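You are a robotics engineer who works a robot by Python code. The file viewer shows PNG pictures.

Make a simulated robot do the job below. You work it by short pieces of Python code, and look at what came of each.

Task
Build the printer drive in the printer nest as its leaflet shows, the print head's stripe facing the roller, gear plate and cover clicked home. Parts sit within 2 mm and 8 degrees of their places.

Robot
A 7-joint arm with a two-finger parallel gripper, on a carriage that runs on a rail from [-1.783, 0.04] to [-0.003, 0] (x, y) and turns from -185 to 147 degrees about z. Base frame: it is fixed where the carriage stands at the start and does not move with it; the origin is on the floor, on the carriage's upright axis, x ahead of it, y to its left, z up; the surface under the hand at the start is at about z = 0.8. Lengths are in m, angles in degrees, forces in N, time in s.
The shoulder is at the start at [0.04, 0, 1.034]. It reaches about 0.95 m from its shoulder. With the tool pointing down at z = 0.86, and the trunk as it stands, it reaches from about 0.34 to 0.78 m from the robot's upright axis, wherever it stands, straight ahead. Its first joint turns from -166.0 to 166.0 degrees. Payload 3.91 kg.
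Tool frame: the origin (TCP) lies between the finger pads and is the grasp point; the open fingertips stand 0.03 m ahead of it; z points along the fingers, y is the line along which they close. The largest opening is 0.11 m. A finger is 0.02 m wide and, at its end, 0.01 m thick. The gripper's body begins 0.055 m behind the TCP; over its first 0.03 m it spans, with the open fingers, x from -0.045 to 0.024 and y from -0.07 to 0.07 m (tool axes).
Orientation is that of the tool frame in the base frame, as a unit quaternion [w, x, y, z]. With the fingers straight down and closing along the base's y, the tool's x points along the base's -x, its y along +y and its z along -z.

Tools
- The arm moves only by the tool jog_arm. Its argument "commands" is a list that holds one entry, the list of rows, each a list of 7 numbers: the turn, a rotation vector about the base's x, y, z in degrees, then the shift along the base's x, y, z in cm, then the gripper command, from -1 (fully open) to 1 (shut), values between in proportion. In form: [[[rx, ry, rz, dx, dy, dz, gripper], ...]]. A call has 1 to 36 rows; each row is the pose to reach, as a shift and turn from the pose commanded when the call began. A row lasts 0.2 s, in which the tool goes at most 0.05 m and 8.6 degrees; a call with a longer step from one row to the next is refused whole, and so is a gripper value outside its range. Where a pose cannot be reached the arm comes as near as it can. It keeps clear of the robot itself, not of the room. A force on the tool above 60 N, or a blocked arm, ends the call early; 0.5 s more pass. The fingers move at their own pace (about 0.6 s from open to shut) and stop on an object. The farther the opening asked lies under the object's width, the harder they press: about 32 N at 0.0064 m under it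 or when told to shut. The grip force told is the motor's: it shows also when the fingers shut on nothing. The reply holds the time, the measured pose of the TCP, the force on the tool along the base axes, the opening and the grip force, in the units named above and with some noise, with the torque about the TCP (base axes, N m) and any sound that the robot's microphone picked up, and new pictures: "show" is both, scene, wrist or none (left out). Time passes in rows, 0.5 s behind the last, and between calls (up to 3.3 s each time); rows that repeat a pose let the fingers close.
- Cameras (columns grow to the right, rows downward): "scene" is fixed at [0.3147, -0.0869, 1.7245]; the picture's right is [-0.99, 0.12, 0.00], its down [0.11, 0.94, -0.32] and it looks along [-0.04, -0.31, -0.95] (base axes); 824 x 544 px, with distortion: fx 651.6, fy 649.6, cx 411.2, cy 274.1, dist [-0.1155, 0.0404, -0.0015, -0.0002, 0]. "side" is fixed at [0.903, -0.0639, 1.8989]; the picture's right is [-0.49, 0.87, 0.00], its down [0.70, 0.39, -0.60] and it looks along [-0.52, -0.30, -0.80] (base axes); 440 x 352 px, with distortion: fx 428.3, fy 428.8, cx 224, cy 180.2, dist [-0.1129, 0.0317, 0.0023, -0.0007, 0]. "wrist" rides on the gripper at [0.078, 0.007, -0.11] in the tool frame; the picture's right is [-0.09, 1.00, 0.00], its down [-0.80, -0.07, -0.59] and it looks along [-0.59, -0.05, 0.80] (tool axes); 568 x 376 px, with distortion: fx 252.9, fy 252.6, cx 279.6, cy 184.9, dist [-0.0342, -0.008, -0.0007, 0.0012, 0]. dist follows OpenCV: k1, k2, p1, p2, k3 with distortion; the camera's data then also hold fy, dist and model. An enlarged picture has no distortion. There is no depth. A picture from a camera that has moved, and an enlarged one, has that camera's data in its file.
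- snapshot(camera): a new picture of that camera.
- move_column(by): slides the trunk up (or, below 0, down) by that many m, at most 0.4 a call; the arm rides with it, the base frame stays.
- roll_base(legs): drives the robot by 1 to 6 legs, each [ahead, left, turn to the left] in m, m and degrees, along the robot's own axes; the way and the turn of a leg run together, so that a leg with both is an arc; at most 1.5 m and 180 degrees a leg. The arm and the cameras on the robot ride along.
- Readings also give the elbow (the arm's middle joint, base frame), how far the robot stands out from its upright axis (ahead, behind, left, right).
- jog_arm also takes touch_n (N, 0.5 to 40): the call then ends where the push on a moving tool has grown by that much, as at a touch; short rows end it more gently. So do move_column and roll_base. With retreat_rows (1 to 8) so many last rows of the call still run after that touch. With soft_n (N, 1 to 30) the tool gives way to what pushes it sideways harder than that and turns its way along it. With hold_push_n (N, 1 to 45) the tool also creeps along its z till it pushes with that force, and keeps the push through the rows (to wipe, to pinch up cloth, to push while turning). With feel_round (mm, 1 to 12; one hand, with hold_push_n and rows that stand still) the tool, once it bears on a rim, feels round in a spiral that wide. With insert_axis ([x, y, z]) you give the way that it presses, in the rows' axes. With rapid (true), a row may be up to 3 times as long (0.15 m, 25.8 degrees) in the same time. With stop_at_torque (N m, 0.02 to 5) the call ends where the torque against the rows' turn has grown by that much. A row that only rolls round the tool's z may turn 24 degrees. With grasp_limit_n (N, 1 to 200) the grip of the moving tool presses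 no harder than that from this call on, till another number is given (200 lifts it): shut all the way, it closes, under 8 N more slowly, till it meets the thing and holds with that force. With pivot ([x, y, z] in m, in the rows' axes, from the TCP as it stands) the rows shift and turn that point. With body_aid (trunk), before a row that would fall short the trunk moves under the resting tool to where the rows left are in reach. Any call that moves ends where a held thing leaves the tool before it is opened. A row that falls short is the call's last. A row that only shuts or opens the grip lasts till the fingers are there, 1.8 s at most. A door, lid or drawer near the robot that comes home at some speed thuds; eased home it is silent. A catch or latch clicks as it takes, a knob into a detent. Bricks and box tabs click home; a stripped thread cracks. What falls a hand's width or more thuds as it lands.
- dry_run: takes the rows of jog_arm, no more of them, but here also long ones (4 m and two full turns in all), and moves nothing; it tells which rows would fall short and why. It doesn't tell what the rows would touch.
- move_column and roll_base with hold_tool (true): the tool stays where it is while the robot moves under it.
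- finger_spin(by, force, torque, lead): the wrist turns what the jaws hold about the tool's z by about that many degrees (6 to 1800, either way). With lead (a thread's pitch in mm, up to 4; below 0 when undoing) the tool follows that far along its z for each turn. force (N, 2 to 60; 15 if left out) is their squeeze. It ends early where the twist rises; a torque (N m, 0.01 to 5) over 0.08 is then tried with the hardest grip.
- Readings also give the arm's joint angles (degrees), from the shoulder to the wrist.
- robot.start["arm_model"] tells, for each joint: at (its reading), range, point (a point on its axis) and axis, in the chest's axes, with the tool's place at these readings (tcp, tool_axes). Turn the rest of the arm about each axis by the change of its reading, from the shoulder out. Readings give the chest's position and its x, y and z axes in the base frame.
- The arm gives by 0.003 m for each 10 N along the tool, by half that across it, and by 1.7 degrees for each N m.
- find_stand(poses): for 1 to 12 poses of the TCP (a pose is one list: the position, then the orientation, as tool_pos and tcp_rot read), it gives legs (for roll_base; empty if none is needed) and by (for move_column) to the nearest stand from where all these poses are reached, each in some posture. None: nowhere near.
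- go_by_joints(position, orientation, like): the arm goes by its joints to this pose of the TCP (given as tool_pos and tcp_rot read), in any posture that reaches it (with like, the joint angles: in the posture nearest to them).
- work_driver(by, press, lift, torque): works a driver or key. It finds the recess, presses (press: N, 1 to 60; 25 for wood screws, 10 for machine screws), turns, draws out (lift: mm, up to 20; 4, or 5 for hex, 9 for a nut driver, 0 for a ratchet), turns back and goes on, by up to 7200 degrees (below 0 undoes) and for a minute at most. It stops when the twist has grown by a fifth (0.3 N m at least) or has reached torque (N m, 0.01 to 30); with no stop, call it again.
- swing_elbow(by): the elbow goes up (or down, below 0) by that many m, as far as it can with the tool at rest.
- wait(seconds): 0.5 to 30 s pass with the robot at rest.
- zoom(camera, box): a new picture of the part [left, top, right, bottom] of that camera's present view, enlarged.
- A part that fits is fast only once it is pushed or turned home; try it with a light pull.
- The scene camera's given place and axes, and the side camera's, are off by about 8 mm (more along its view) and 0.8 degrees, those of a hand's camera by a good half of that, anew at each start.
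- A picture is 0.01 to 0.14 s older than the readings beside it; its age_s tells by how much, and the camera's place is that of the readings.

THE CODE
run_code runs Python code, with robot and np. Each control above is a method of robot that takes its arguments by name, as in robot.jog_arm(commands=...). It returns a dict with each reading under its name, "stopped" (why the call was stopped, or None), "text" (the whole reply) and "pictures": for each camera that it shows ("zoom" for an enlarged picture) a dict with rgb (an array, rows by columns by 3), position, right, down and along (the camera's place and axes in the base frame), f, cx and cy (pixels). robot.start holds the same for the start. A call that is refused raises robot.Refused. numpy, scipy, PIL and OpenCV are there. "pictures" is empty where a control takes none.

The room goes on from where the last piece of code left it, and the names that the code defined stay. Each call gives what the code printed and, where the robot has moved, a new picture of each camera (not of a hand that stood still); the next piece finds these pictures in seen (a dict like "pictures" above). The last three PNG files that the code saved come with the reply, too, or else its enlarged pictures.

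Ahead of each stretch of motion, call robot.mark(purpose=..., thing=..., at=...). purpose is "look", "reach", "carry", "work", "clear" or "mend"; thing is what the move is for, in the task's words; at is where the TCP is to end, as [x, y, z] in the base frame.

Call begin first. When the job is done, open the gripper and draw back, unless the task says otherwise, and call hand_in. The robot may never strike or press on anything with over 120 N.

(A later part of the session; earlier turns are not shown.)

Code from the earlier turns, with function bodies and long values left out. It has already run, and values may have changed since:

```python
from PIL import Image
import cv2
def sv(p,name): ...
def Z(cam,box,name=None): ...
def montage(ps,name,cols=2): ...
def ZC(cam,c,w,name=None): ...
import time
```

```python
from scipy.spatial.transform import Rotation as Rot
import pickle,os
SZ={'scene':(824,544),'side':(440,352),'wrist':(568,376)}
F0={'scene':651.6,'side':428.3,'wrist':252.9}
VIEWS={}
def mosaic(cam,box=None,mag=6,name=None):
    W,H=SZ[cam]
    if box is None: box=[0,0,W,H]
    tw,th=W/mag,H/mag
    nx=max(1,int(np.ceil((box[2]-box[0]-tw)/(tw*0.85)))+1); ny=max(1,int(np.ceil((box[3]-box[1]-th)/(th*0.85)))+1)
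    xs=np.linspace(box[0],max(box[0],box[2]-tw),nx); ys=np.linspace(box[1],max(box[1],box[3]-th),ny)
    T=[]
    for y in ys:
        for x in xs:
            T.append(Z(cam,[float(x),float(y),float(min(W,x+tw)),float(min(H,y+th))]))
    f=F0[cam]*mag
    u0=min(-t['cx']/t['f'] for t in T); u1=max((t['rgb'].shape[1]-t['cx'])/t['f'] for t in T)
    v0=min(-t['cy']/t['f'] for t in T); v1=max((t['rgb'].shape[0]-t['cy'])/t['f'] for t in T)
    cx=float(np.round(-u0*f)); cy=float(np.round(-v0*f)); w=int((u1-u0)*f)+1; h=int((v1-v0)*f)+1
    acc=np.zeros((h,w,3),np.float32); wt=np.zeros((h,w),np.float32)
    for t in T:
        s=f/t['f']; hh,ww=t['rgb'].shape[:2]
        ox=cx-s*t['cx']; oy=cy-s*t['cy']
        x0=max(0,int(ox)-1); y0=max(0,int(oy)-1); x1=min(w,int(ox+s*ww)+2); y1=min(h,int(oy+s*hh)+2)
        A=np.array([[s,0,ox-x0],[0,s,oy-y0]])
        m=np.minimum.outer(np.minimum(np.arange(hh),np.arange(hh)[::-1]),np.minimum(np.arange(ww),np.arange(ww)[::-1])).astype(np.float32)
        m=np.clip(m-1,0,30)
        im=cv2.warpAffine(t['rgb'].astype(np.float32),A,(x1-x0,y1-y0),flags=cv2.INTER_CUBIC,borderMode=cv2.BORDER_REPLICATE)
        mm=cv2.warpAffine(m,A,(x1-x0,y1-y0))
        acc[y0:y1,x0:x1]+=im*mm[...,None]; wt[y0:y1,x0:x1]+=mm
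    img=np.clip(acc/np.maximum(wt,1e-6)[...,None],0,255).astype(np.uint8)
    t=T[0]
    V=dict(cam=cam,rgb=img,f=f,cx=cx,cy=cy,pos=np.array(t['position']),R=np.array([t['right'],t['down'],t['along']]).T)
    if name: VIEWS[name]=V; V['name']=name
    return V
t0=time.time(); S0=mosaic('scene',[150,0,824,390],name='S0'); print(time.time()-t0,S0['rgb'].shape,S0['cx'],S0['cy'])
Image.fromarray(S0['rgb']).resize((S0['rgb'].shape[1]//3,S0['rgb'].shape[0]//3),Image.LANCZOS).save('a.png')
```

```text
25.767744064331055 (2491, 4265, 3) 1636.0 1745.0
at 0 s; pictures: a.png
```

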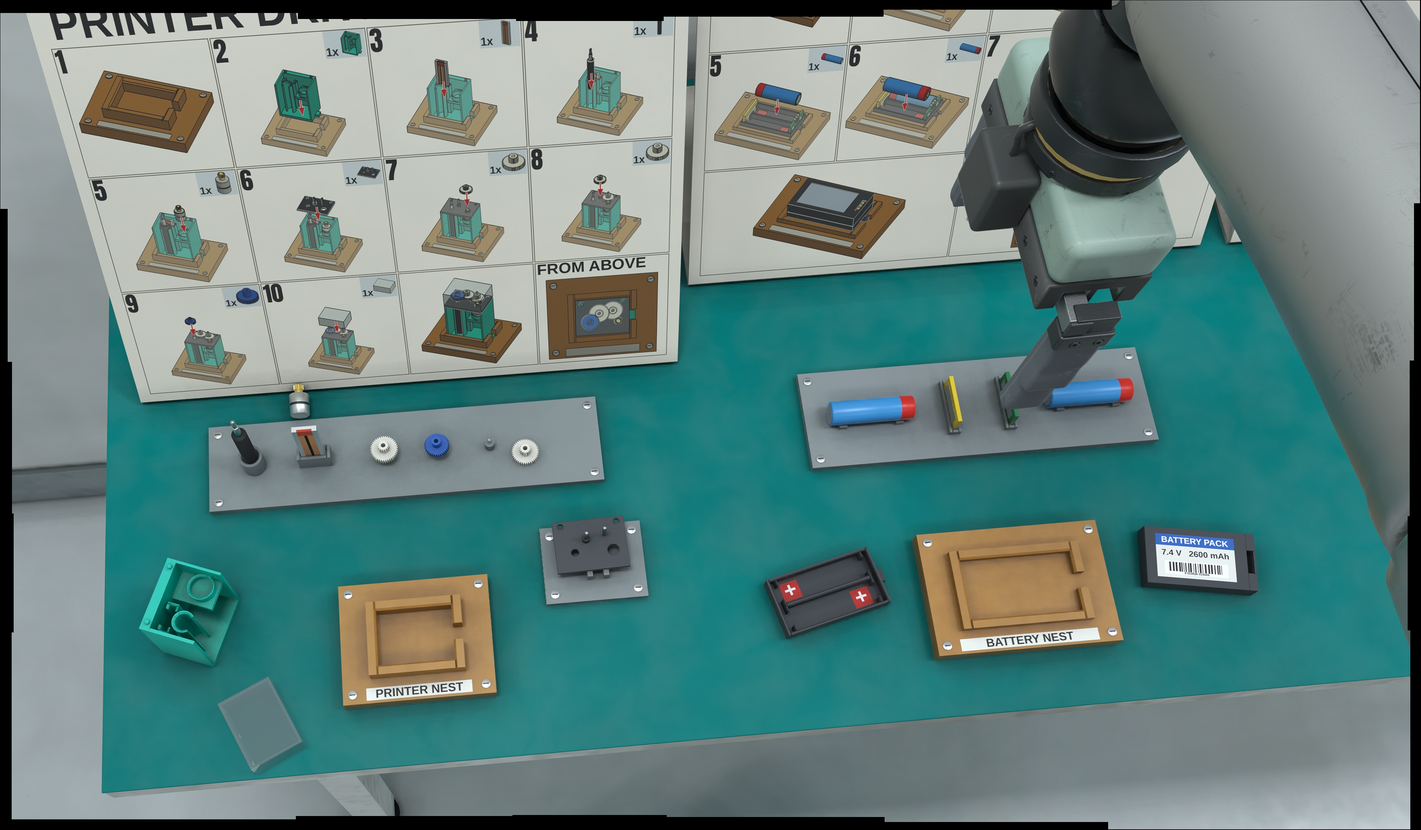

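```python
t0=time.time(); D0=mosaic('side',[50,10,340,300],name='D0'); print(time.time()-t0,D0['rgb'].shape)
t0=time.time(); W0=mosaic('wrist',[80,0,480,270],name='W0'); print(time.time()-t0,W0['rgb'].shape)
def small(V,k,name):
    Image.fromarray(V['rgb']).resize((V['rgb'].shape[1]//k,V['rgb'].shape[0]//k),Image.LANCZOS).save(name)
small(D0,2,'a.png'); small(W0,2,'b.png')
```

```text
11.631757736206055 (1797, 1811, 3)
12.28369688987732 (1715, 2566, 3)
at 0 s; pictures: a.png, b.png
```

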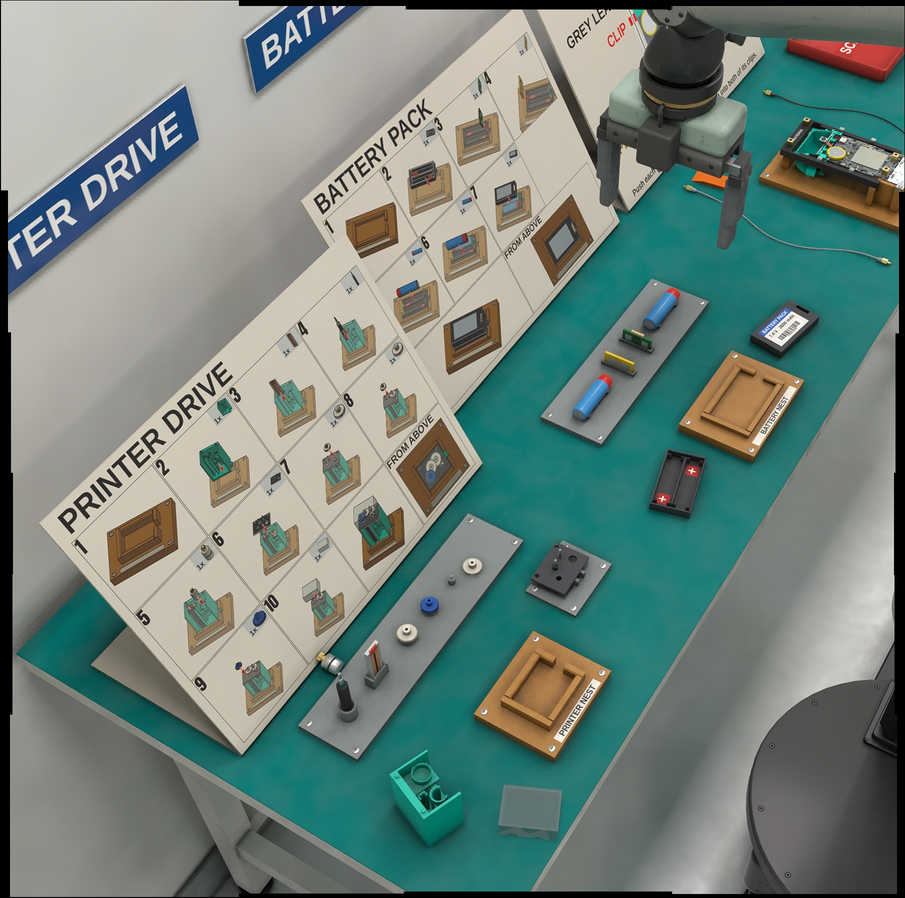

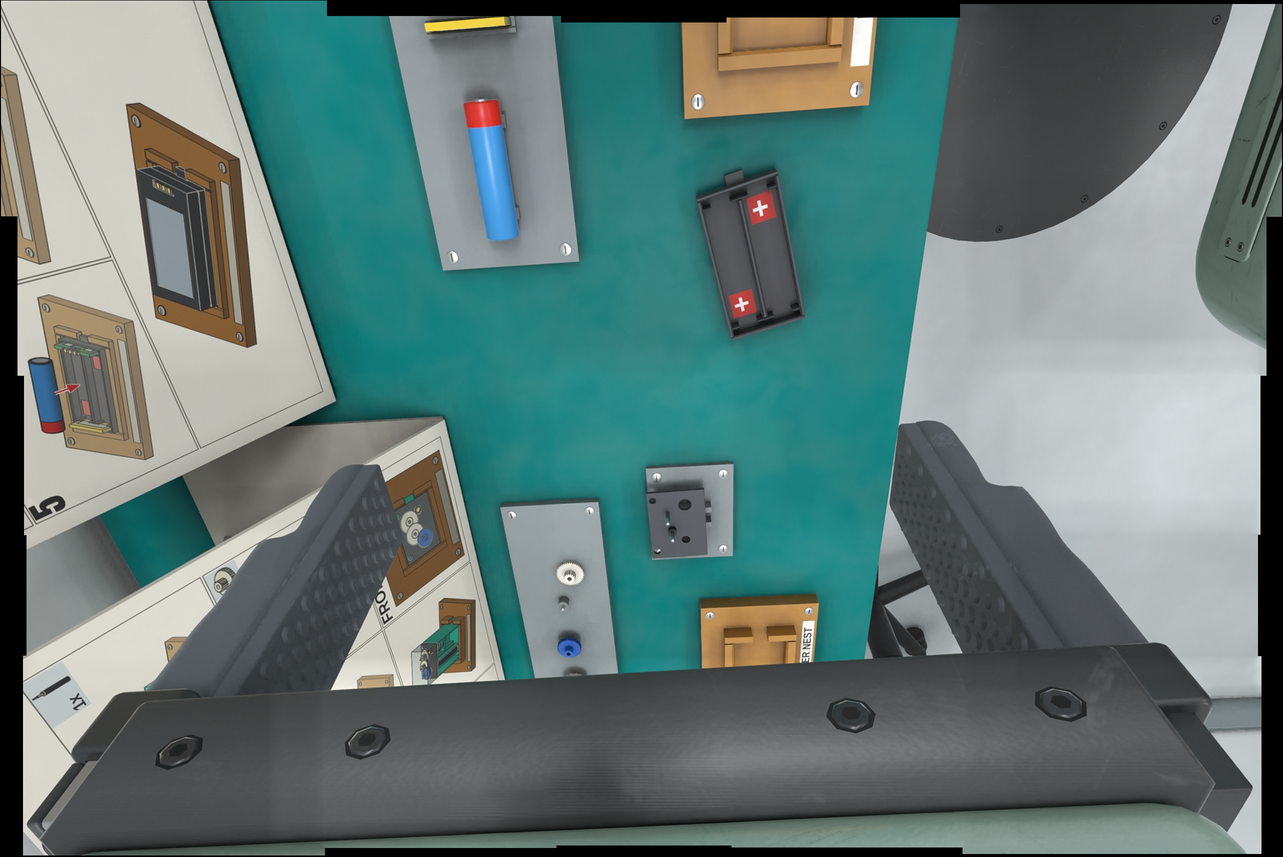

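```python
from scipy import ndimage as ndi
from scipy.optimize import least_squares
OBS={}  # (view,landmark)->px
s={'T1':(218,436),'T2':(586,405),'T3':(594,471),'T4':(219,503),'N1':(348,595),'N2':(478,583),'N3':(486,683),'N4':(352,695),
 'G1':(550,538),'G2':(631,530),'G3':(637,588),'G4':(555,595),'B1':(807,382),'B2':(1129,356),'B3':(1148,432),'B4':(820,459),
 'M1':(927,542),'M2':(1088,529),'M3':(1112,632),'M4':(947,645)}
d={'T1':(308,723),'T2':(471,520),'T3':(514,542),'T4':(355,750),'N1':(485,712),'N2':(536,639),'N3':(602,673),'N4':(552,749),
 'G3':(603,566),'G4':(573,608),'G1':(535,589),'B1':(549,417),'B2':(654,284),'B3':(702,302),'B4':(598,438),'M1':(688,425),'M2':(737,356),'M3':(796,380),'M4':(749,451)}
w={'T2':(512,514),'T3':(589,510),'N2':(710,615),'N3':(809,611),'G2':(656,476),'G3':(723,473),'G4':(723,549),'B1':(453,257),'B4':(566,249),'M1':(698,101),'M4':(856,90)}
def slot(V,p,rad):
    g=V['rgb'].astype(np.float32).mean(2) if 'g' not in V else V['g']; V['g']=g
    p=np.array(p,float)
    for it in range(3):
        R=int(rad*2.2); x0=int(round(p[0]))-R; y0=int(round(p[1]))-R
        P=g[y0:y0+2*R+1,x0:x0+2*R+1]
        k=max(5,int(rad*0.7)|1)
        bh=cv2.morphologyEx(P,cv2.MORPH_BLACKHAT,cv2.getStructuringElement(cv2.MORPH_ELLIPSE,(k,k)))
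        cl=bh+P; bh=bh/np.maximum(cl,1)
        yy,xx=np.mgrid[:P.shape[0],:P.shape[1]]
        m=np.hypot(xx+x0-p[0],yy+y0-p[1])<rad*0.85
        b=bh*m; b=np.clip(b-0.35*b.max(),0,0.35*b.max())
        L,n=ndi.label(b>0); j=1+np.argmax(ndi.sum(b,L,range(1,n+1))); b=b*(L==j)
        p=np.array([(b*xx).sum()/b.sum()+x0,(b*yy).sum()/b.sum()+y0])
    return p
def patches(items,name,R=25,k=4,cols=8):
    ims=[]
    for V,p,lab in items:
        A=np.array([[k,0,-k*p[0]+k*R],[0,k,-k*p[1]+k*R]],float)
        im=cv2.warpAffine(V['rgb'],A,(2*k*R+1,2*k*R+1),flags=cv2.INTER_CUBIC)
        c=k*R
        for dx,dy in((1,0),(-1,0),(0,1),(0,-1)): cv2.line(im,(c+3*dx,c+3*dy),(c+12*dx,c+12*dy),(255,0,0),1)
        cv2.putText(im,lab,(2,14),0,0.5,(255,255,0),1)
        ims.append(im)
    montage(ims,name,min(cols,len(ims)))
for V,dd,k,rad in((S0,s,3,14),(D0,d,2,7),(W0,w,2,11)):
    for n,p in dd.items():
        rr=rad if not(V is W0 and n[0] in 'TNG') else 8
        OBS[V['name'],n]=slot(V,np.array(p)*k+k/2,rr)
patches([(VIEWS[v],p,v+n) for (v,n),p in OBS.items()],'a.png',R=20,k=4,cols=10)
```

```text
at 0 s; pictures: a.png
```

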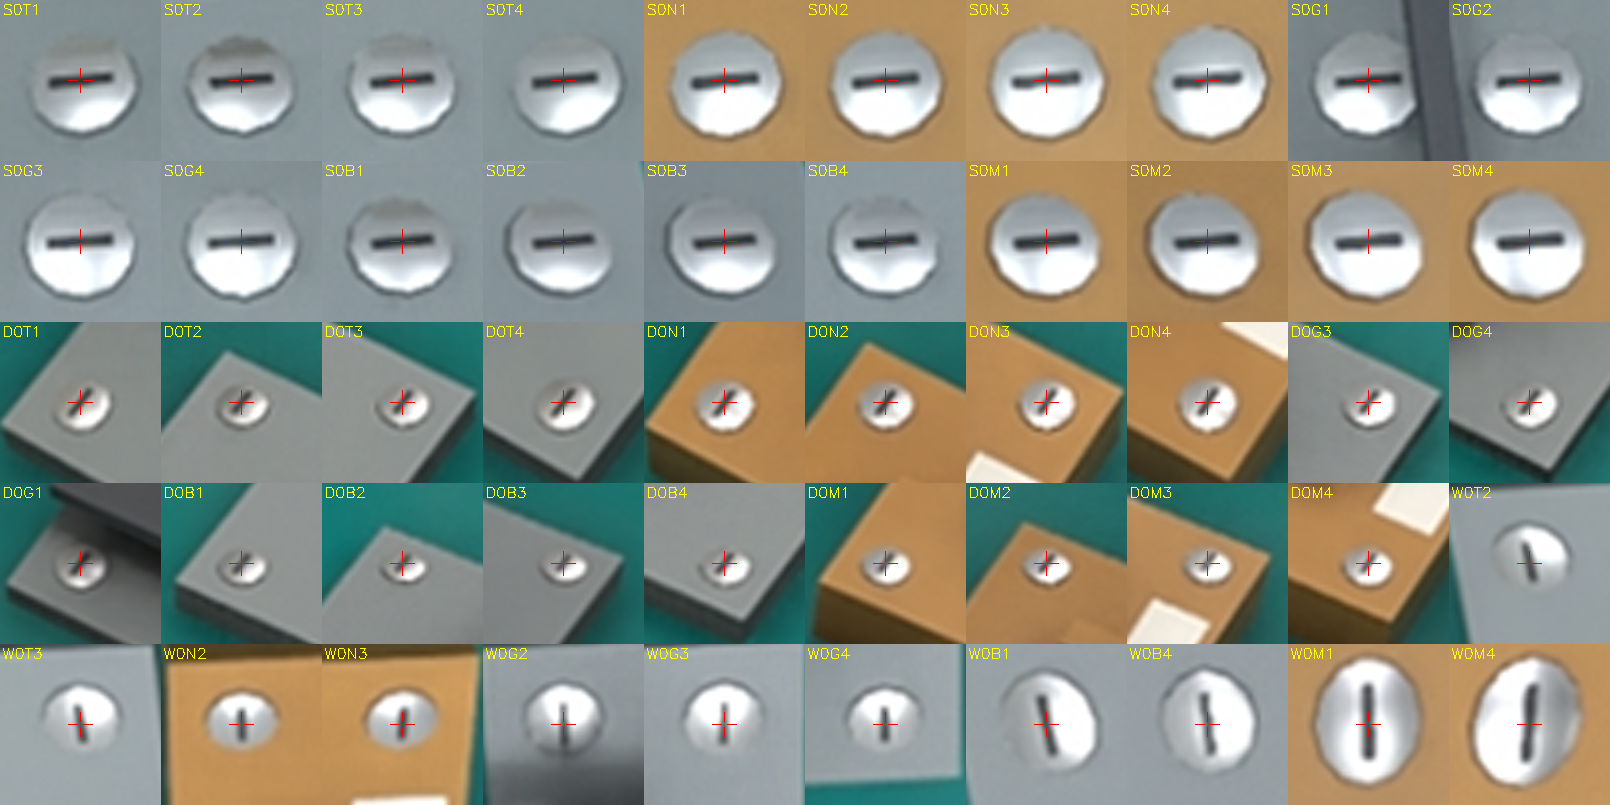

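```python
np.set_printoptions(precision=4,suppress=True,linewidth=160)
def orth(R): 
    u,_,v=np.linalg.svd(R); return u@v
def rv(v): return Rot.from_rotvec(v).as_matrix()
CAL={'scene':np.zeros(6),'side':np.zeros(6),'wrist':np.zeros(6)}  # corrections in camera axes
def campose(V,cal=None):
    c=(CAL if cal is None else cal)[V['cam']]; R=V.get('Ro')
    if R is None: R=V['Ro']=orth(V['R'])
    return V['pos']+R@c[:3], R@rv(c[3:])
def proj(V,X,cal=None):
    p,R=campose(V,cal); q=(np.asarray(X)-p)@R
    return np.stack([V['f']*q[...,0]/q[...,2]+V['cx'],V['f']*q[...,1]/q[...,2]+V['cy']],-1)
def ray(V,px):
    p,R=campose(V); d=R@np.array([(px[0]-V['cx'])/V['f'],(px[1]-V['cy'])/V['f'],1]); return p,d/np.linalg.norm(d)
def onz(V,px,z):
    p,d=ray(V,px); return p+d*(z-p[2])/d[2]
def tri(lst,ret=False):
    A=np.zeros((3,3)); b=np.zeros(3); rs=[ray(V,px) for V,px in lst]
    for p,d in rs:
        M=np.eye(3)-np.outer(d,d); A+=M; b+=M@p
    X=np.linalg.solve(A,b)
    if ret: return X,np.array([np.linalg.norm(np.cross(X-p,d)) for p,d in rs])*1000
    return X
LM={}
def BA(extra=None,verbose=True):
    names=sorted({n for v,n in OBS}); 
    names=[n for n in names if sum(1 for v,m in OBS if m==n)>=2]
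    for n in names:
        if n not in LM: LM[n]=tri([(VIEWS[v],p) for (v,m),p in OBS.items() if m==n])
    ix={n:i for i,n in enumerate(names)}
    byv={}
    for (v,n),p in OBS.items():
        if n in ix: byv.setdefault(v,[]).append((ix[n],p))
    byv={v:(np.array([a for a,b in l]),np.array([b for a,b in l])) for v,l in byv.items()}
    g1=[ix[n] for n in names if n[0] in 'TGB' and len(n)==2]; g2=[ix[n] for n in names if n[0] in 'NM' and len(n)==2]
    x0=np.concatenate([CAL['scene'],CAL['side'],CAL['wrist']]+[LM[n] for n in names])
    sg=np.array([.005,.005,.008,.009,.009,.009]*2+[.003,.003,.004,.005,.005,.005])
    def res(x,det=False):
        cal={'scene':x[:6],'side':x[6:12],'wrist':x[12:18]}; X=x[18:].reshape(-1,3); r=[x[:18]/sg]; D={}
        for v,(i,p) in byv.items():
            e=proj(VIEWS[v],X[i],cal)-p; D[v]=e; r.append(e.ravel()/VIEWS[v].get('sig',0.4))
        for g in(g1,g2): r.append((X[g,2]-X[g,2].mean())/0.00005)
        if extra: r.append(extra(cal,{n:X[ix[n]] for n in names}))
        if det: return D
        return np.concatenate(r)
    o=least_squares(res,x0,x_scale=0.001,loss='soft_l1',f_scale=2.0)
    x=o.x; CAL.update({'scene':x[:6],'side':x[6:12],'wrist':x[12:18]})
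    for n in names: LM[n]=x[18+3*ix[n]:21+3*ix[n]]
    C=np.linalg.inv(o.jac.T@o.jac); sd=np.sqrt(np.diag(C))
    if verbose:
        for k,c in enumerate(CAL): print(c,CAL[c][:3]*1000,np.degrees(CAL[c][3:]),'sd',sd[6*k:6*k+3]*1000)
        print({v:round(float(np.sqrt((e**2).mean())),2) for v,e in res(x,True).items()})
        print('N1',LM['N1'],'sd',sd[18+3*ix['N1']:21+3*ix['N1']]*1000)
    return o
o=BA()
for n in LM: print(n,LM[n])
def crop(V,c,R,k=2,grid=50,pts=None,lines=None,name=None,gain=1.0,Ry=None):
    Ry=Ry or R
    x0=int(round(c[0]-R)); y0=int(round(c[1]-Ry))
    A=np.array([[k,0,-k*x0],[0,k,-k*y0]],float)
    im=cv2.warpAffine(V['rgb'],A,(int(2*R*k),int(2*Ry*k)),flags=cv2.INTER_CUBIC if k>=1 else cv2.INTER_AREA)
    if gain!=1: im=(255*(im/255.)**(1/gain)).astype(np.uint8)
    T=lambda p:tuple(int(round(v*16)) for v in((p[0]-x0)*k,(p[1]-y0)*k))
    if lines is not None:
        for L in lines:
            P=proj(V,np.array(L))
            for a,b in zip(P[:-1],P[1:]): cv2.line(im,T(a),T(b),(255,0,0),1,cv2.LINE_AA,4)
    if pts is not None:
        for p in pts:
            p=proj(V,p) if len(p)==3 else p
            cv2.circle(im,T(p),32,(255,0,255),-1,cv2.LINE_AA,4)
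    cv2.putText(im,f"{V.get('name','')} o=({x0},{y0}) k={k}",(2,14),0,0.5,(255,255,0),1)
    if name: Image.fromarray(im).save(name)
    return im
montage([crop(S0,(570,1835),200,2),crop(D0,(855,1590),100,4)],'a.png')
montage([crop(S0,(1250,1915),200,2),crop(D0,(1085,1380),100,4)],'b.png')
```

```text
scene [  2.1901 -11.4656  10.1387] [-0.712   0.3099 -0.1729] sd [2.8703 3.3599 4.4736]
side [-1.9321  2.2511 -6.6153] [-0.5461  0.3212 -0.5801] sd [3.7061 3.5929 7.2514]
wrist [ 3.2318 -0.3486 -0.6214] [-0.1298  0.2061  0.0217] sd [3.1891 2.8752 3.187 ]
{'S0': 0.19, 'D0': 0.3, 'W0': 0.48}
N1 [ 0.417  -0.3962  0.8066] sd [3.2378 3.1354 4.7041]
B1 [ 0.0495 -0.5327  0.7987]
B2 [-0.2061 -0.5269  0.7987]
B3 [-0.2049 -0.4612  0.7987]
B4 [ 0.0511 -0.467   0.7987]
G1 [ 0.2647 -0.4274  0.7986]
G2 [ 0.2027 -0.4261  0.7986]
G3 [ 0.2039 -0.3803  0.7986]
G4 [ 0.2657 -0.3817  0.7986]
M1 [-0.0139 -0.3884  0.8066]
M2 [-0.1356 -0.3855  0.8066]
M3 [-0.134  -0.3059  0.8066]
M4 [-0.0122 -0.3086  0.8066]
N1 [ 0.417  -0.3962  0.8066]
N2 [ 0.3212 -0.3941  0.8066]
N3 [ 0.3231 -0.3184  0.8066]
N4 [ 0.4188 -0.3206  0.8066]
T1 [ 0.5086 -0.5381  0.7987]
T2 [ 0.2233 -0.5316  0.7987]
T3 [ 0.2246 -0.4759  0.7987]
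T4 [ 0.51   -0.4825  0.7987]
at 0 s; pictures: a.png, b.png
```

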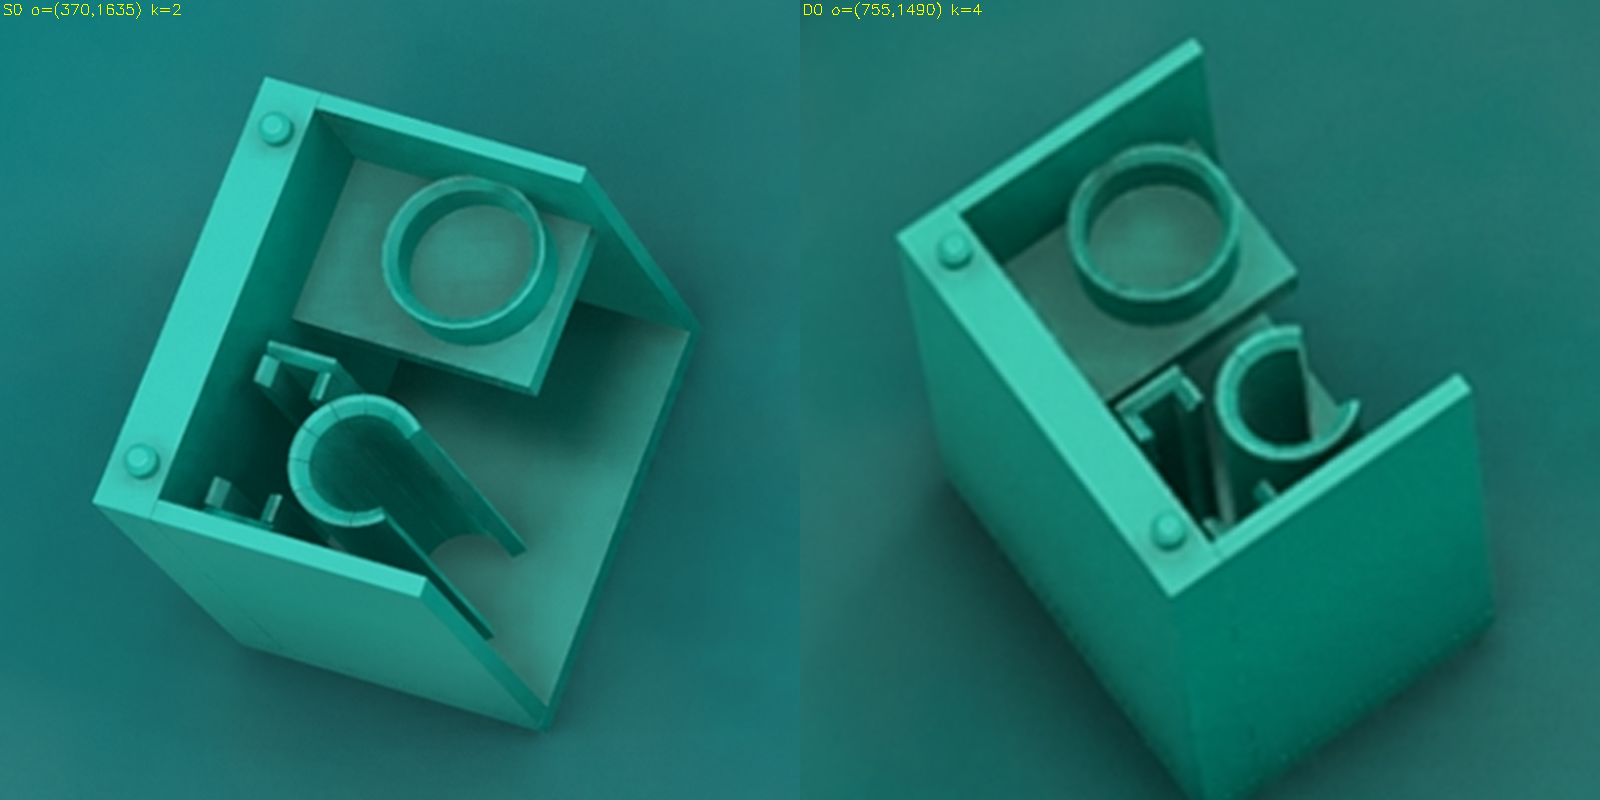

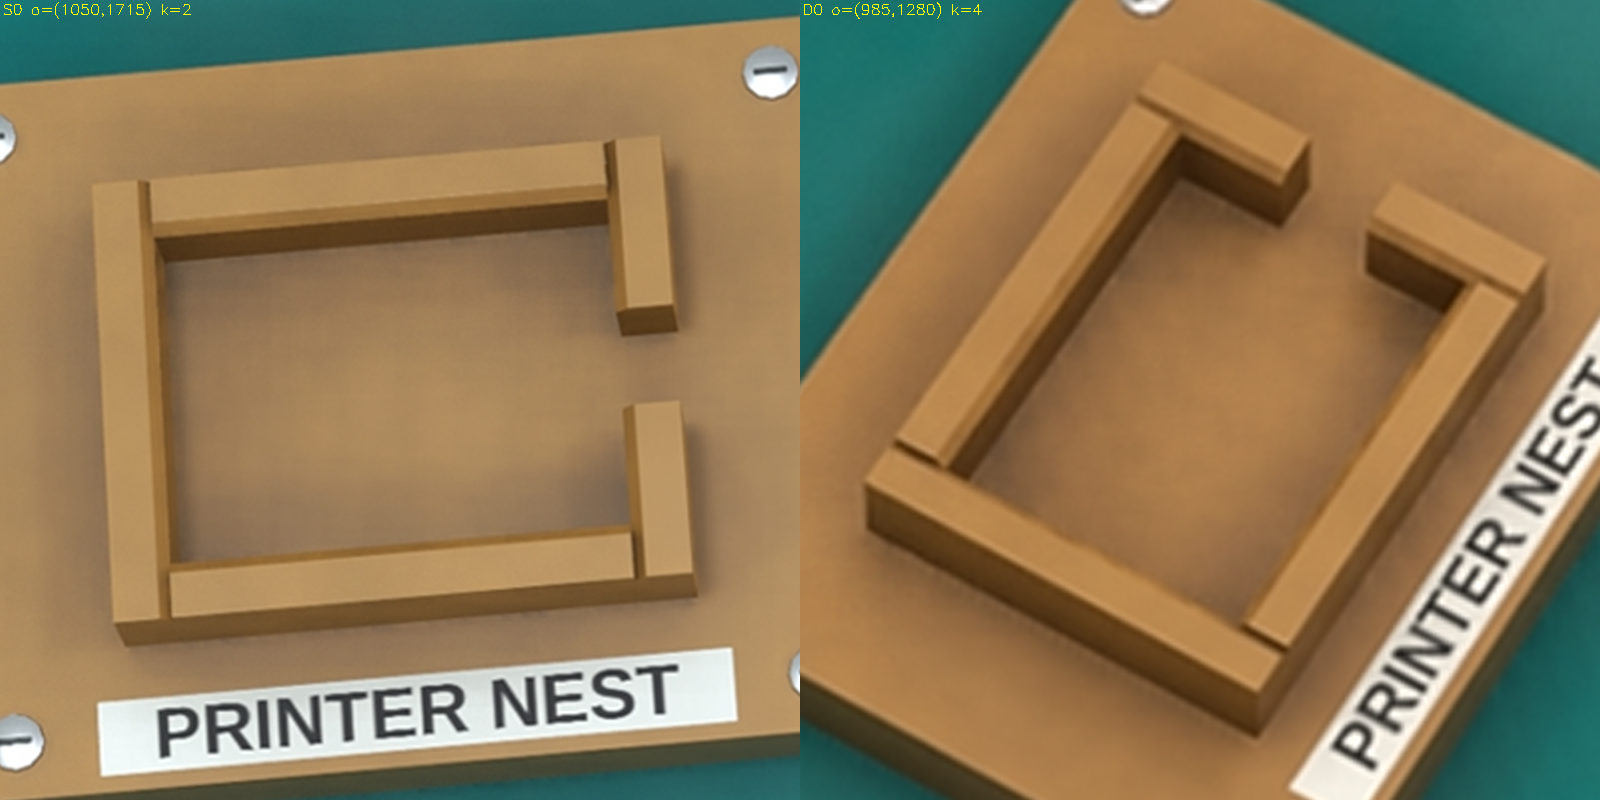

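```python
def PX(o,k,off=(0,0)): return lambda x,y: np.array([o[0]+(x-off[0])/k,o[1]+(y-off[1])/k])
a=PX((370,1635),2); b=PX((755,1490),4,(800,0))
HP={'BR':((266,77),(896,236)),'BL':((93,501),(1172,597)),'FR':((585,167),(1194,37)),'FL':((418,597),(1470,390)),
'pinR':((274,127),(953,246)),'pinL':((140,459),(1167,527)),'cup':((464,253),(1154,223)),'shelfFL':((530,388),(1298,271)),'botFL':((544,732),(1494,622)),
'sleeve':((356,460),(1285,393)),'gR_b':((271,341),(1113,409)),'gR_f':((337,359),(1176,365))}
for n,(p,q) in HP.items(): OBS['S0','h0'+n]=a(*p); OBS['D0','h0'+n]=b(*q)
HX={n:tri([(S0,a(*p)),(D0,b(*q))],True) for n,(p,q) in HP.items()}
c=np.mean([HX[n][0] for n in('BR','BL','FR','FL')],0)
u=HX['BL'][0]-HX['BR'][0]+HX['FL'][0]-HX['FR'][0]; yawH=np.arctan2(u[1],u[0]); print(c,np.degrees(yawH))
Rz=lambda t:rv([0,0,t])
for n,(X,e) in HX.items(): print(n,X,e,(X-c)@Rz(yawH)*1000)
for n in list(OBS):
    if n[1].startswith('h0') and n[1][2:] not in('BR','BL','FR','FL','pinR','pinL'): del OBS[n]
a=PX((1050,1715),2); b=PX((985,1280),4,(800,0))
NP={'oBL':((93,184),(866,483)),'oBR':((660,136),(1163,62)),'oFR':((693,573),(1546,262)),'oFL':((114,623),(1259,693)),'oFLb':((125,645),(1258,738)),'iBR':((609,226),(1179,176)),'s1':((622,336),(1283,227)),'s2':((680,401),(1394,183))}
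cN=np.mean([LM['N%d'%i] for i in(1,2,3,4)],0); u=LM['T1']-LM['T2']; yawN=np.arctan2(u[1],u[0]); print(cN,np.degrees(yawN))
u=LM['N1']-LM['N2']+LM['N4']-LM['N3'];print(np.degrees(np.arctan2(u[1],u[0])))
for n,(p,q) in NP.items():
    X,e=tri([(S0,a(*p)),(D0,b(*q))],True); print(n,X,e,(X-cN)@Rz(yawN)*1000)
montage([crop(S0,(830,1290),200,2),crop(D0,(700,1365),100,4)],'a.png')
montage([crop(S0,(1780,1670),200,2),crop(D0,(1135,1150),100,4)],'b.png')
montage([crop(S0,(780,2170),200,2),crop(D0,(1060,1620),100,4)],'c.png')
```

```text
[ 0.5266 -0.3888  0.8551] 67.18842072414279
BR [ 0.5346 -0.4214  0.8544] [0.0404 0.0404] [-26.9895 -19.9311  -0.6339]
BL [ 0.5554 -0.3718  0.855 ] [0.2742 0.2742] [ 26.8488 -19.8642  -0.0431]
FR [ 0.4979 -0.4058  0.8554] [0.1249 0.1249] [-26.7805  19.9311   0.3709]
FL [ 0.5188 -0.3563  0.8554] [0.0978 0.0978] [26.9212 19.8642  0.3062]
pinR [ 0.5332 -0.4145  0.8566] [0.0446 0.0446] [-21.0682 -15.9945   1.5968]
pinL [ 0.5494 -0.3759  0.8568] [0.0299 0.0299] [ 20.7746 -15.9951   1.7435]
cup [ 0.5149 -0.401   0.8436] [0.0701 0.0701] [-15.7501   6.1003 -11.4244]
shelfFL [ 0.5093 -0.3858  0.837 ] [0.0171 0.0171] [ -3.9038  17.1388 -18.0145]
botFL [ 0.5189 -0.3559  0.7939] [0.0248 0.0248] [ 27.3796  19.8786 -61.1157]
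sleeve [ 0.5269 -0.3755  0.8489] [0.0068 0.0068] [12.3626  4.9228 -6.1308]
gR_b [ 0.537  -0.3919  0.8461] [0.0615 0.0615] [  1.1842 -10.7165  -8.9603]
gR_f [ 0.5293 -0.3886  0.8467] [0.115 0.115] [ 1.2429 -2.3328 -8.3655]
[ 0.37   -0.3573  0.8066] -1.3096389958890078
-1.3018214218773545
oBL [ 0.4035 -0.3854  0.8165] [0.1059 0.1059] [ 34.1031 -27.3527   9.96  ]
oBR [ 0.3351 -0.3837  0.817 ] [0.0813 0.0813] [-34.305  -27.1807  10.4195]
oFR [ 0.3363 -0.3294  0.8169] [0.035 0.035] [-34.3362  27.1815  10.3596]
oFL [ 0.4048 -0.3307  0.8175] [0.158 0.158] [34.1948 27.3832 10.9171]
oFLb [ 0.4049 -0.3307  0.8063] [0.2052 0.2052] [34.2505 27.4174 -0.2624]
iBR [ 0.3426 -0.3767  0.8061] [0.2367 0.2367] [-26.9426 -20.0376  -0.4319]
s1 [ 0.3424 -0.3625  0.8059] [0.0762 0.0762] [-27.5418  -5.7691  -0.6325]
s2 [ 0.3359 -0.3507  0.8169] [0.0488 0.0488] [-34.3183   5.8776  10.2789]
at 0 s; pictures: a.png, b.png, c.png
```

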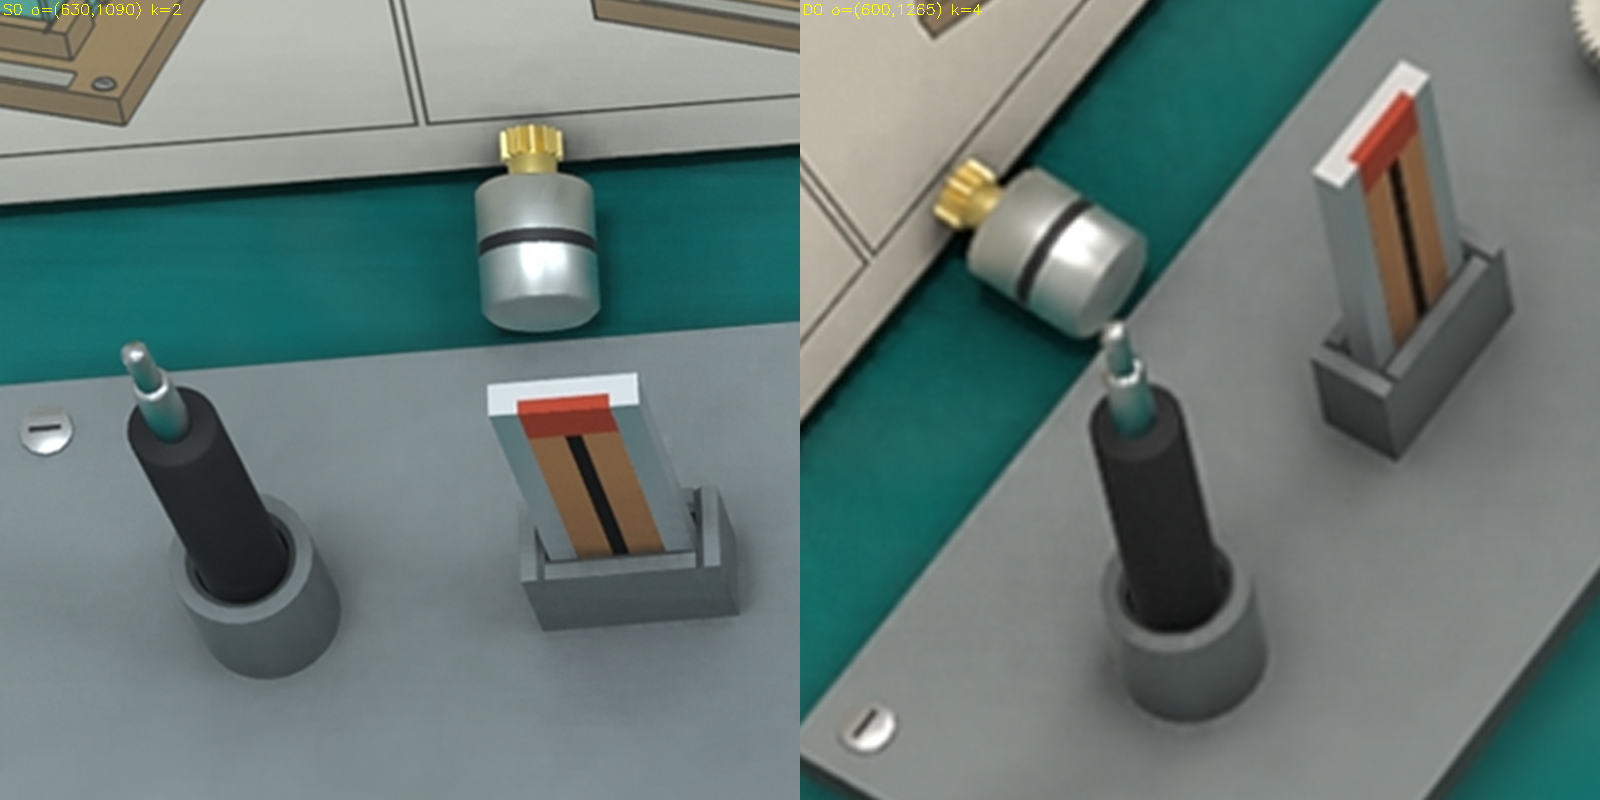

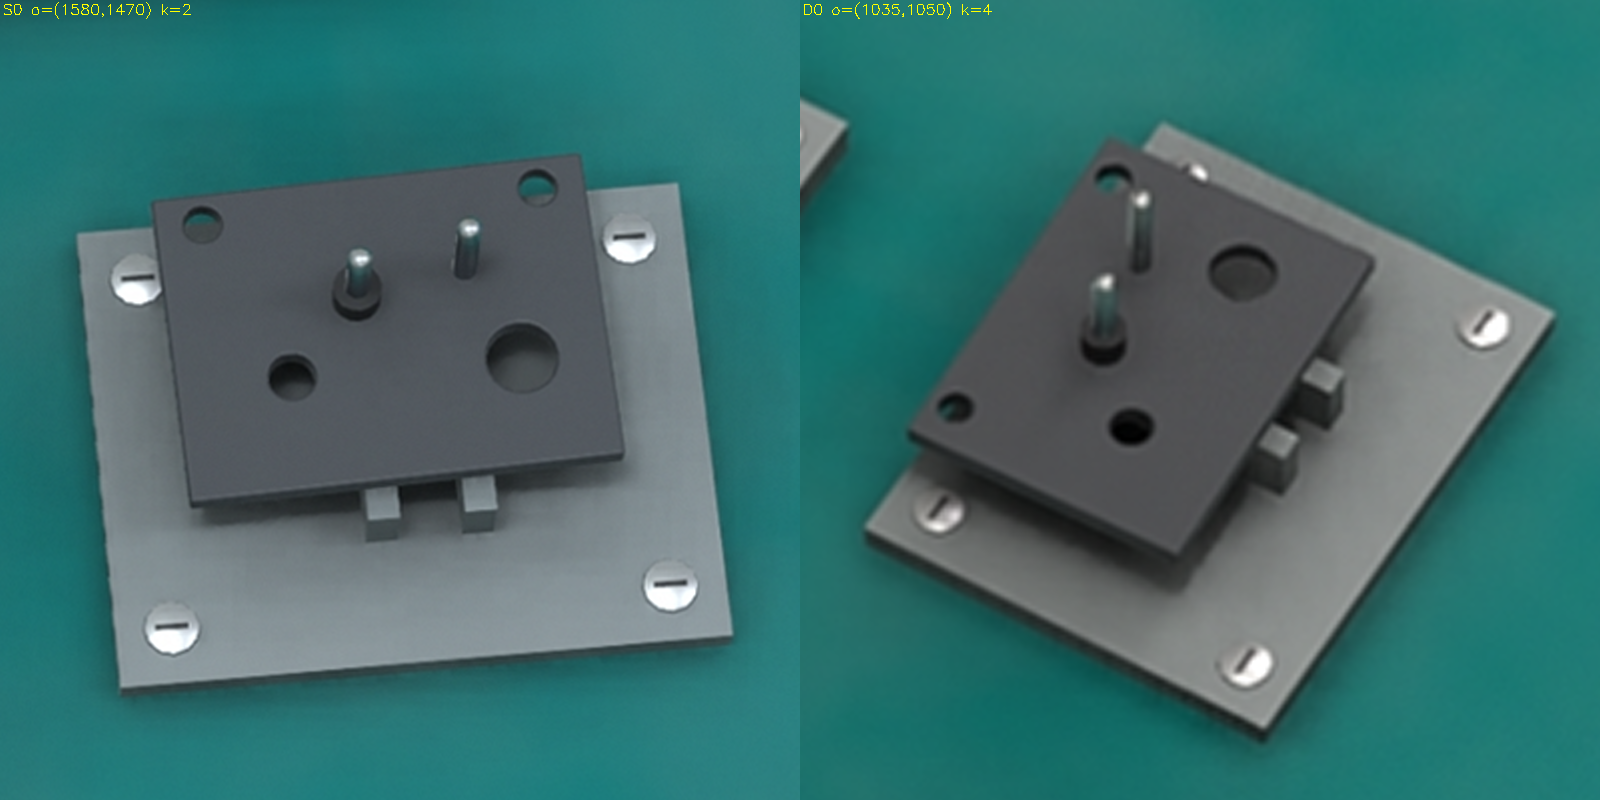

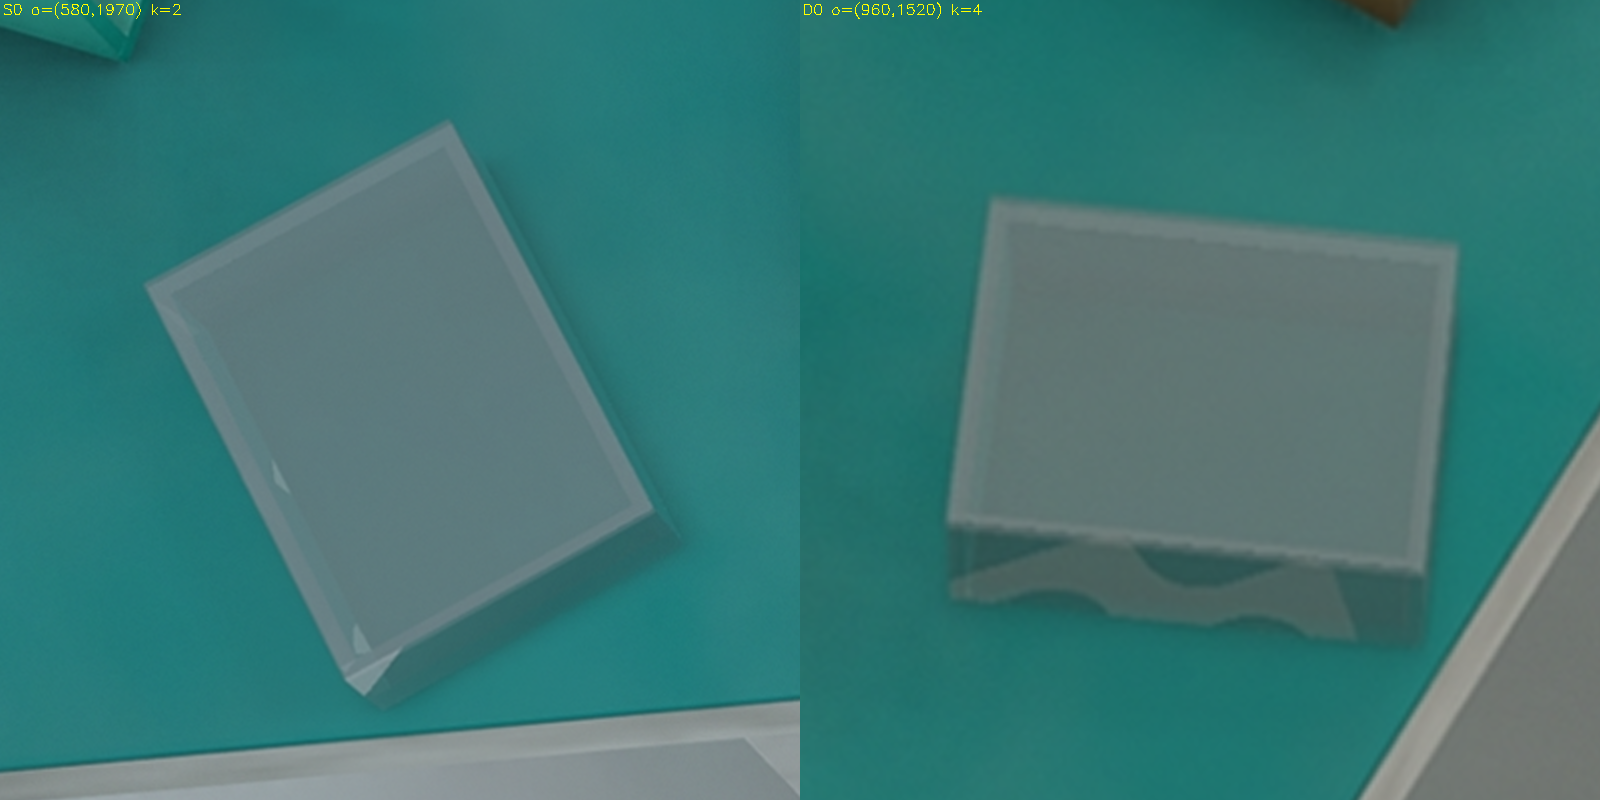

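```python
PAIRS={}
def addp(a,b,D):
    for n,(p,q) in D.items():
        PAIRS[n]=(a(*p),b(*q)); X,e=tri([(S0,a(*p)),(D0,b(*q))],True); print(n,X,e[0].round(2))
def T0(n): return tri([(S0,PAIRS[n][0]),(D0,PAIRS[n][1])])
addp(PX((630,1090),2),PX((600,1265),4,(800,0)),{'hdBL':((488,385),(1312,170)),'hdBR':((637,373),(1403,60)),'hdFR':((638,404),(1429,76)),'hdFL':((489,416),(1338,188)),
'hhFL':((522,582),(1386,396)),'hhFR':((724,566),(1505,250)),'hhFLb':((544,630),(1396,461)),'hhFRb':((740,614),(1513,313)),
'rtip':((133,351),(1114,331)),'rsh':((151,388),(1125,375)),'rtop':((172,425),(1137,422)),'rhold':((241,557),(1177,591)),
'mbase':((540,312),(1113,290)),'mtip':((531,134),(957,183))})
addp(PX((1580,1470),2),PX((1035,1050),4,(800,0)),{'pBL':((152,202),(907,430)),'pBR':((580,154),(1111,138)),'pFR':((624,453),(1377,258)),'pFL':((191,502),(1176,556)),
'phL':((203,225),(955,407)),'phR':((538,187),(1113,178)),'phroll':((293,377),(1132,426)),'phmot':((522,357),(1243,272)),'ppin1':((469,229),(1143,199)),'ppin2':((360,259),(1104,283)),'pcol':((357,289),(1103,331)),
'rail':((383,505),(1277,440))})
addp(PX((580,1970),2),PX((960,1520),4,(800,0)),{'c1':((145,285),(947,521)),'c2':((449,119),(992,197)),'c3':((654,510),(1459,244)),'c4':((345,680),(1425,573)),'c4b':((383,711),(1422,648))})
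addp(PX((0,0),1/3),PX((0,0),1/2),{'bd1':((142,402),(242,754)),'bd2':((678,361),(481,463)),'bd3':((51,50),(72,539)),'bd4':((526,149),(362,386))})
c=np.mean([T0(n) for n in('pBL','pBR','pFR','pFL')],0); u=T0('pBL')-T0('pBR')+T0('pFL')-T0('pFR'); yp=np.arctan2(u[1],u[0]); print('plate',c,np.degrees(yp))
for n in PAIRS:
    if n[0]=='p': print(n,(T0(n)-c)@Rz(yp)*1000)
B=np.array([T0('bd%d'%i) for i in(1,2,3,4)]); nB=np.linalg.svd(B-B.mean(0))[2][2]; print('board n',nB,np.degrees(np.arcsin(abs(nB[2]))))
montage([crop(S0,(3050,760),520,0.8,gain=1.5),crop(D0,(1350,260),260,1.6,gain=1.5)],'a.png')
montage([crop(W0,(740,1010),133,3,gain=1.8),crop(W0,(1840,940),133,3,gain=1.8)],'b.png')
montage([crop(S0,(1810,950),130,5),crop(S0,(1410,940),130,5)],'c.png')
```

```text
hdBL [ 0.4432 -0.5112  0.855 ] 0.12
hdBR [ 0.4253 -0.5105  0.8552] 0.03
hdFR [ 0.4255 -0.5066  0.8549] 0.04
hdFL [ 0.4434 -0.5074  0.8543] 0.12
hhFL [ 0.4467 -0.5031  0.8141] 0.01
hhFR [ 0.4218 -0.503   0.8123] 0.25
hhFLb [ 0.4468 -0.5035  0.7978] 0.02
hhFRb [ 0.422  -0.5031  0.7972] 0.09
rtip [ 0.4813 -0.5102  0.8754] 0.14
rsh [ 0.4814 -0.5099  0.8656] 0.1
rtop [ 0.4812 -0.51    0.8546] 0.19
rhold [ 0.4814 -0.5099  0.8145] 0.34
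mbase [ 0.4446 -0.5471  0.7987] 0.19
mtip [ 0.4437 -0.5703  0.8032] 0.01
pBL [ 0.2622 -0.4337  0.8079] 0.03
pBR [ 0.2086 -0.4339  0.8081] 0.19
pFR [ 0.2085 -0.3942  0.8088] 0.2
pFL [ 0.262  -0.3942  0.8082] 0.04
phL [ 0.2563 -0.4299  0.8084] 0.05
phR [ 0.2144 -0.4302  0.8085] 0.02
phroll [ 0.2476 -0.4087  0.8088] 0.03
phmot [ 0.2193 -0.4081  0.8089] 0.07
ppin1 [ 0.2251 -0.4201  0.8238] 0.07
ppin2 [ 0.2387 -0.4181  0.823 ] 0.03
pcol [ 0.2387 -0.4181  0.8123] 0.01
rail [ 0.2384 -0.3922  0.8059] 0.17
c1 [ 0.5128 -0.3228  0.8146] 0.14
c2 [ 0.4763 -0.3387  0.8147] 0.24
c3 [ 0.4548 -0.2892  0.8151] 0.13
c4 [ 0.4915 -0.2732  0.815 ] 0.28
c4b [ 0.4915 -0.2731  0.7938] 0.23
bd1 [ 0.5659 -0.5734  0.7966] 0.18
bd2 [ 0.1469 -0.5641  0.7939] 0.55
bd3 [ 0.5528 -0.7063  1.0331] 1.57
bd4 [ 0.2593 -0.6239  0.9943] 1.85
plate [ 0.2353 -0.414   0.8083] 0.07274759627216326
pBL [ 26.8518 -19.762   -0.3229]
pBR [-26.7313 -19.8398  -0.1695]
pFR [-26.8061  19.8398   0.5292]
pFL [26.6856 19.762  -0.0368]
phL [ 20.9491 -15.9492   0.1497]
phR [-20.944  -16.1473   0.1877]
phroll [12.3358  5.2963  0.5518]
phmot [-15.9964   5.9718   0.6577]
ppin1 [-10.2355  -6.0777  15.5418]
ppin2 [ 3.3682 -4.1073 14.7582]
pcol [ 3.3522 -4.0571  3.9997]
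board n [0.0769 0.9103 0.4067] 23.995900938223475
at 0 s; pictures: a.png, b.png
```

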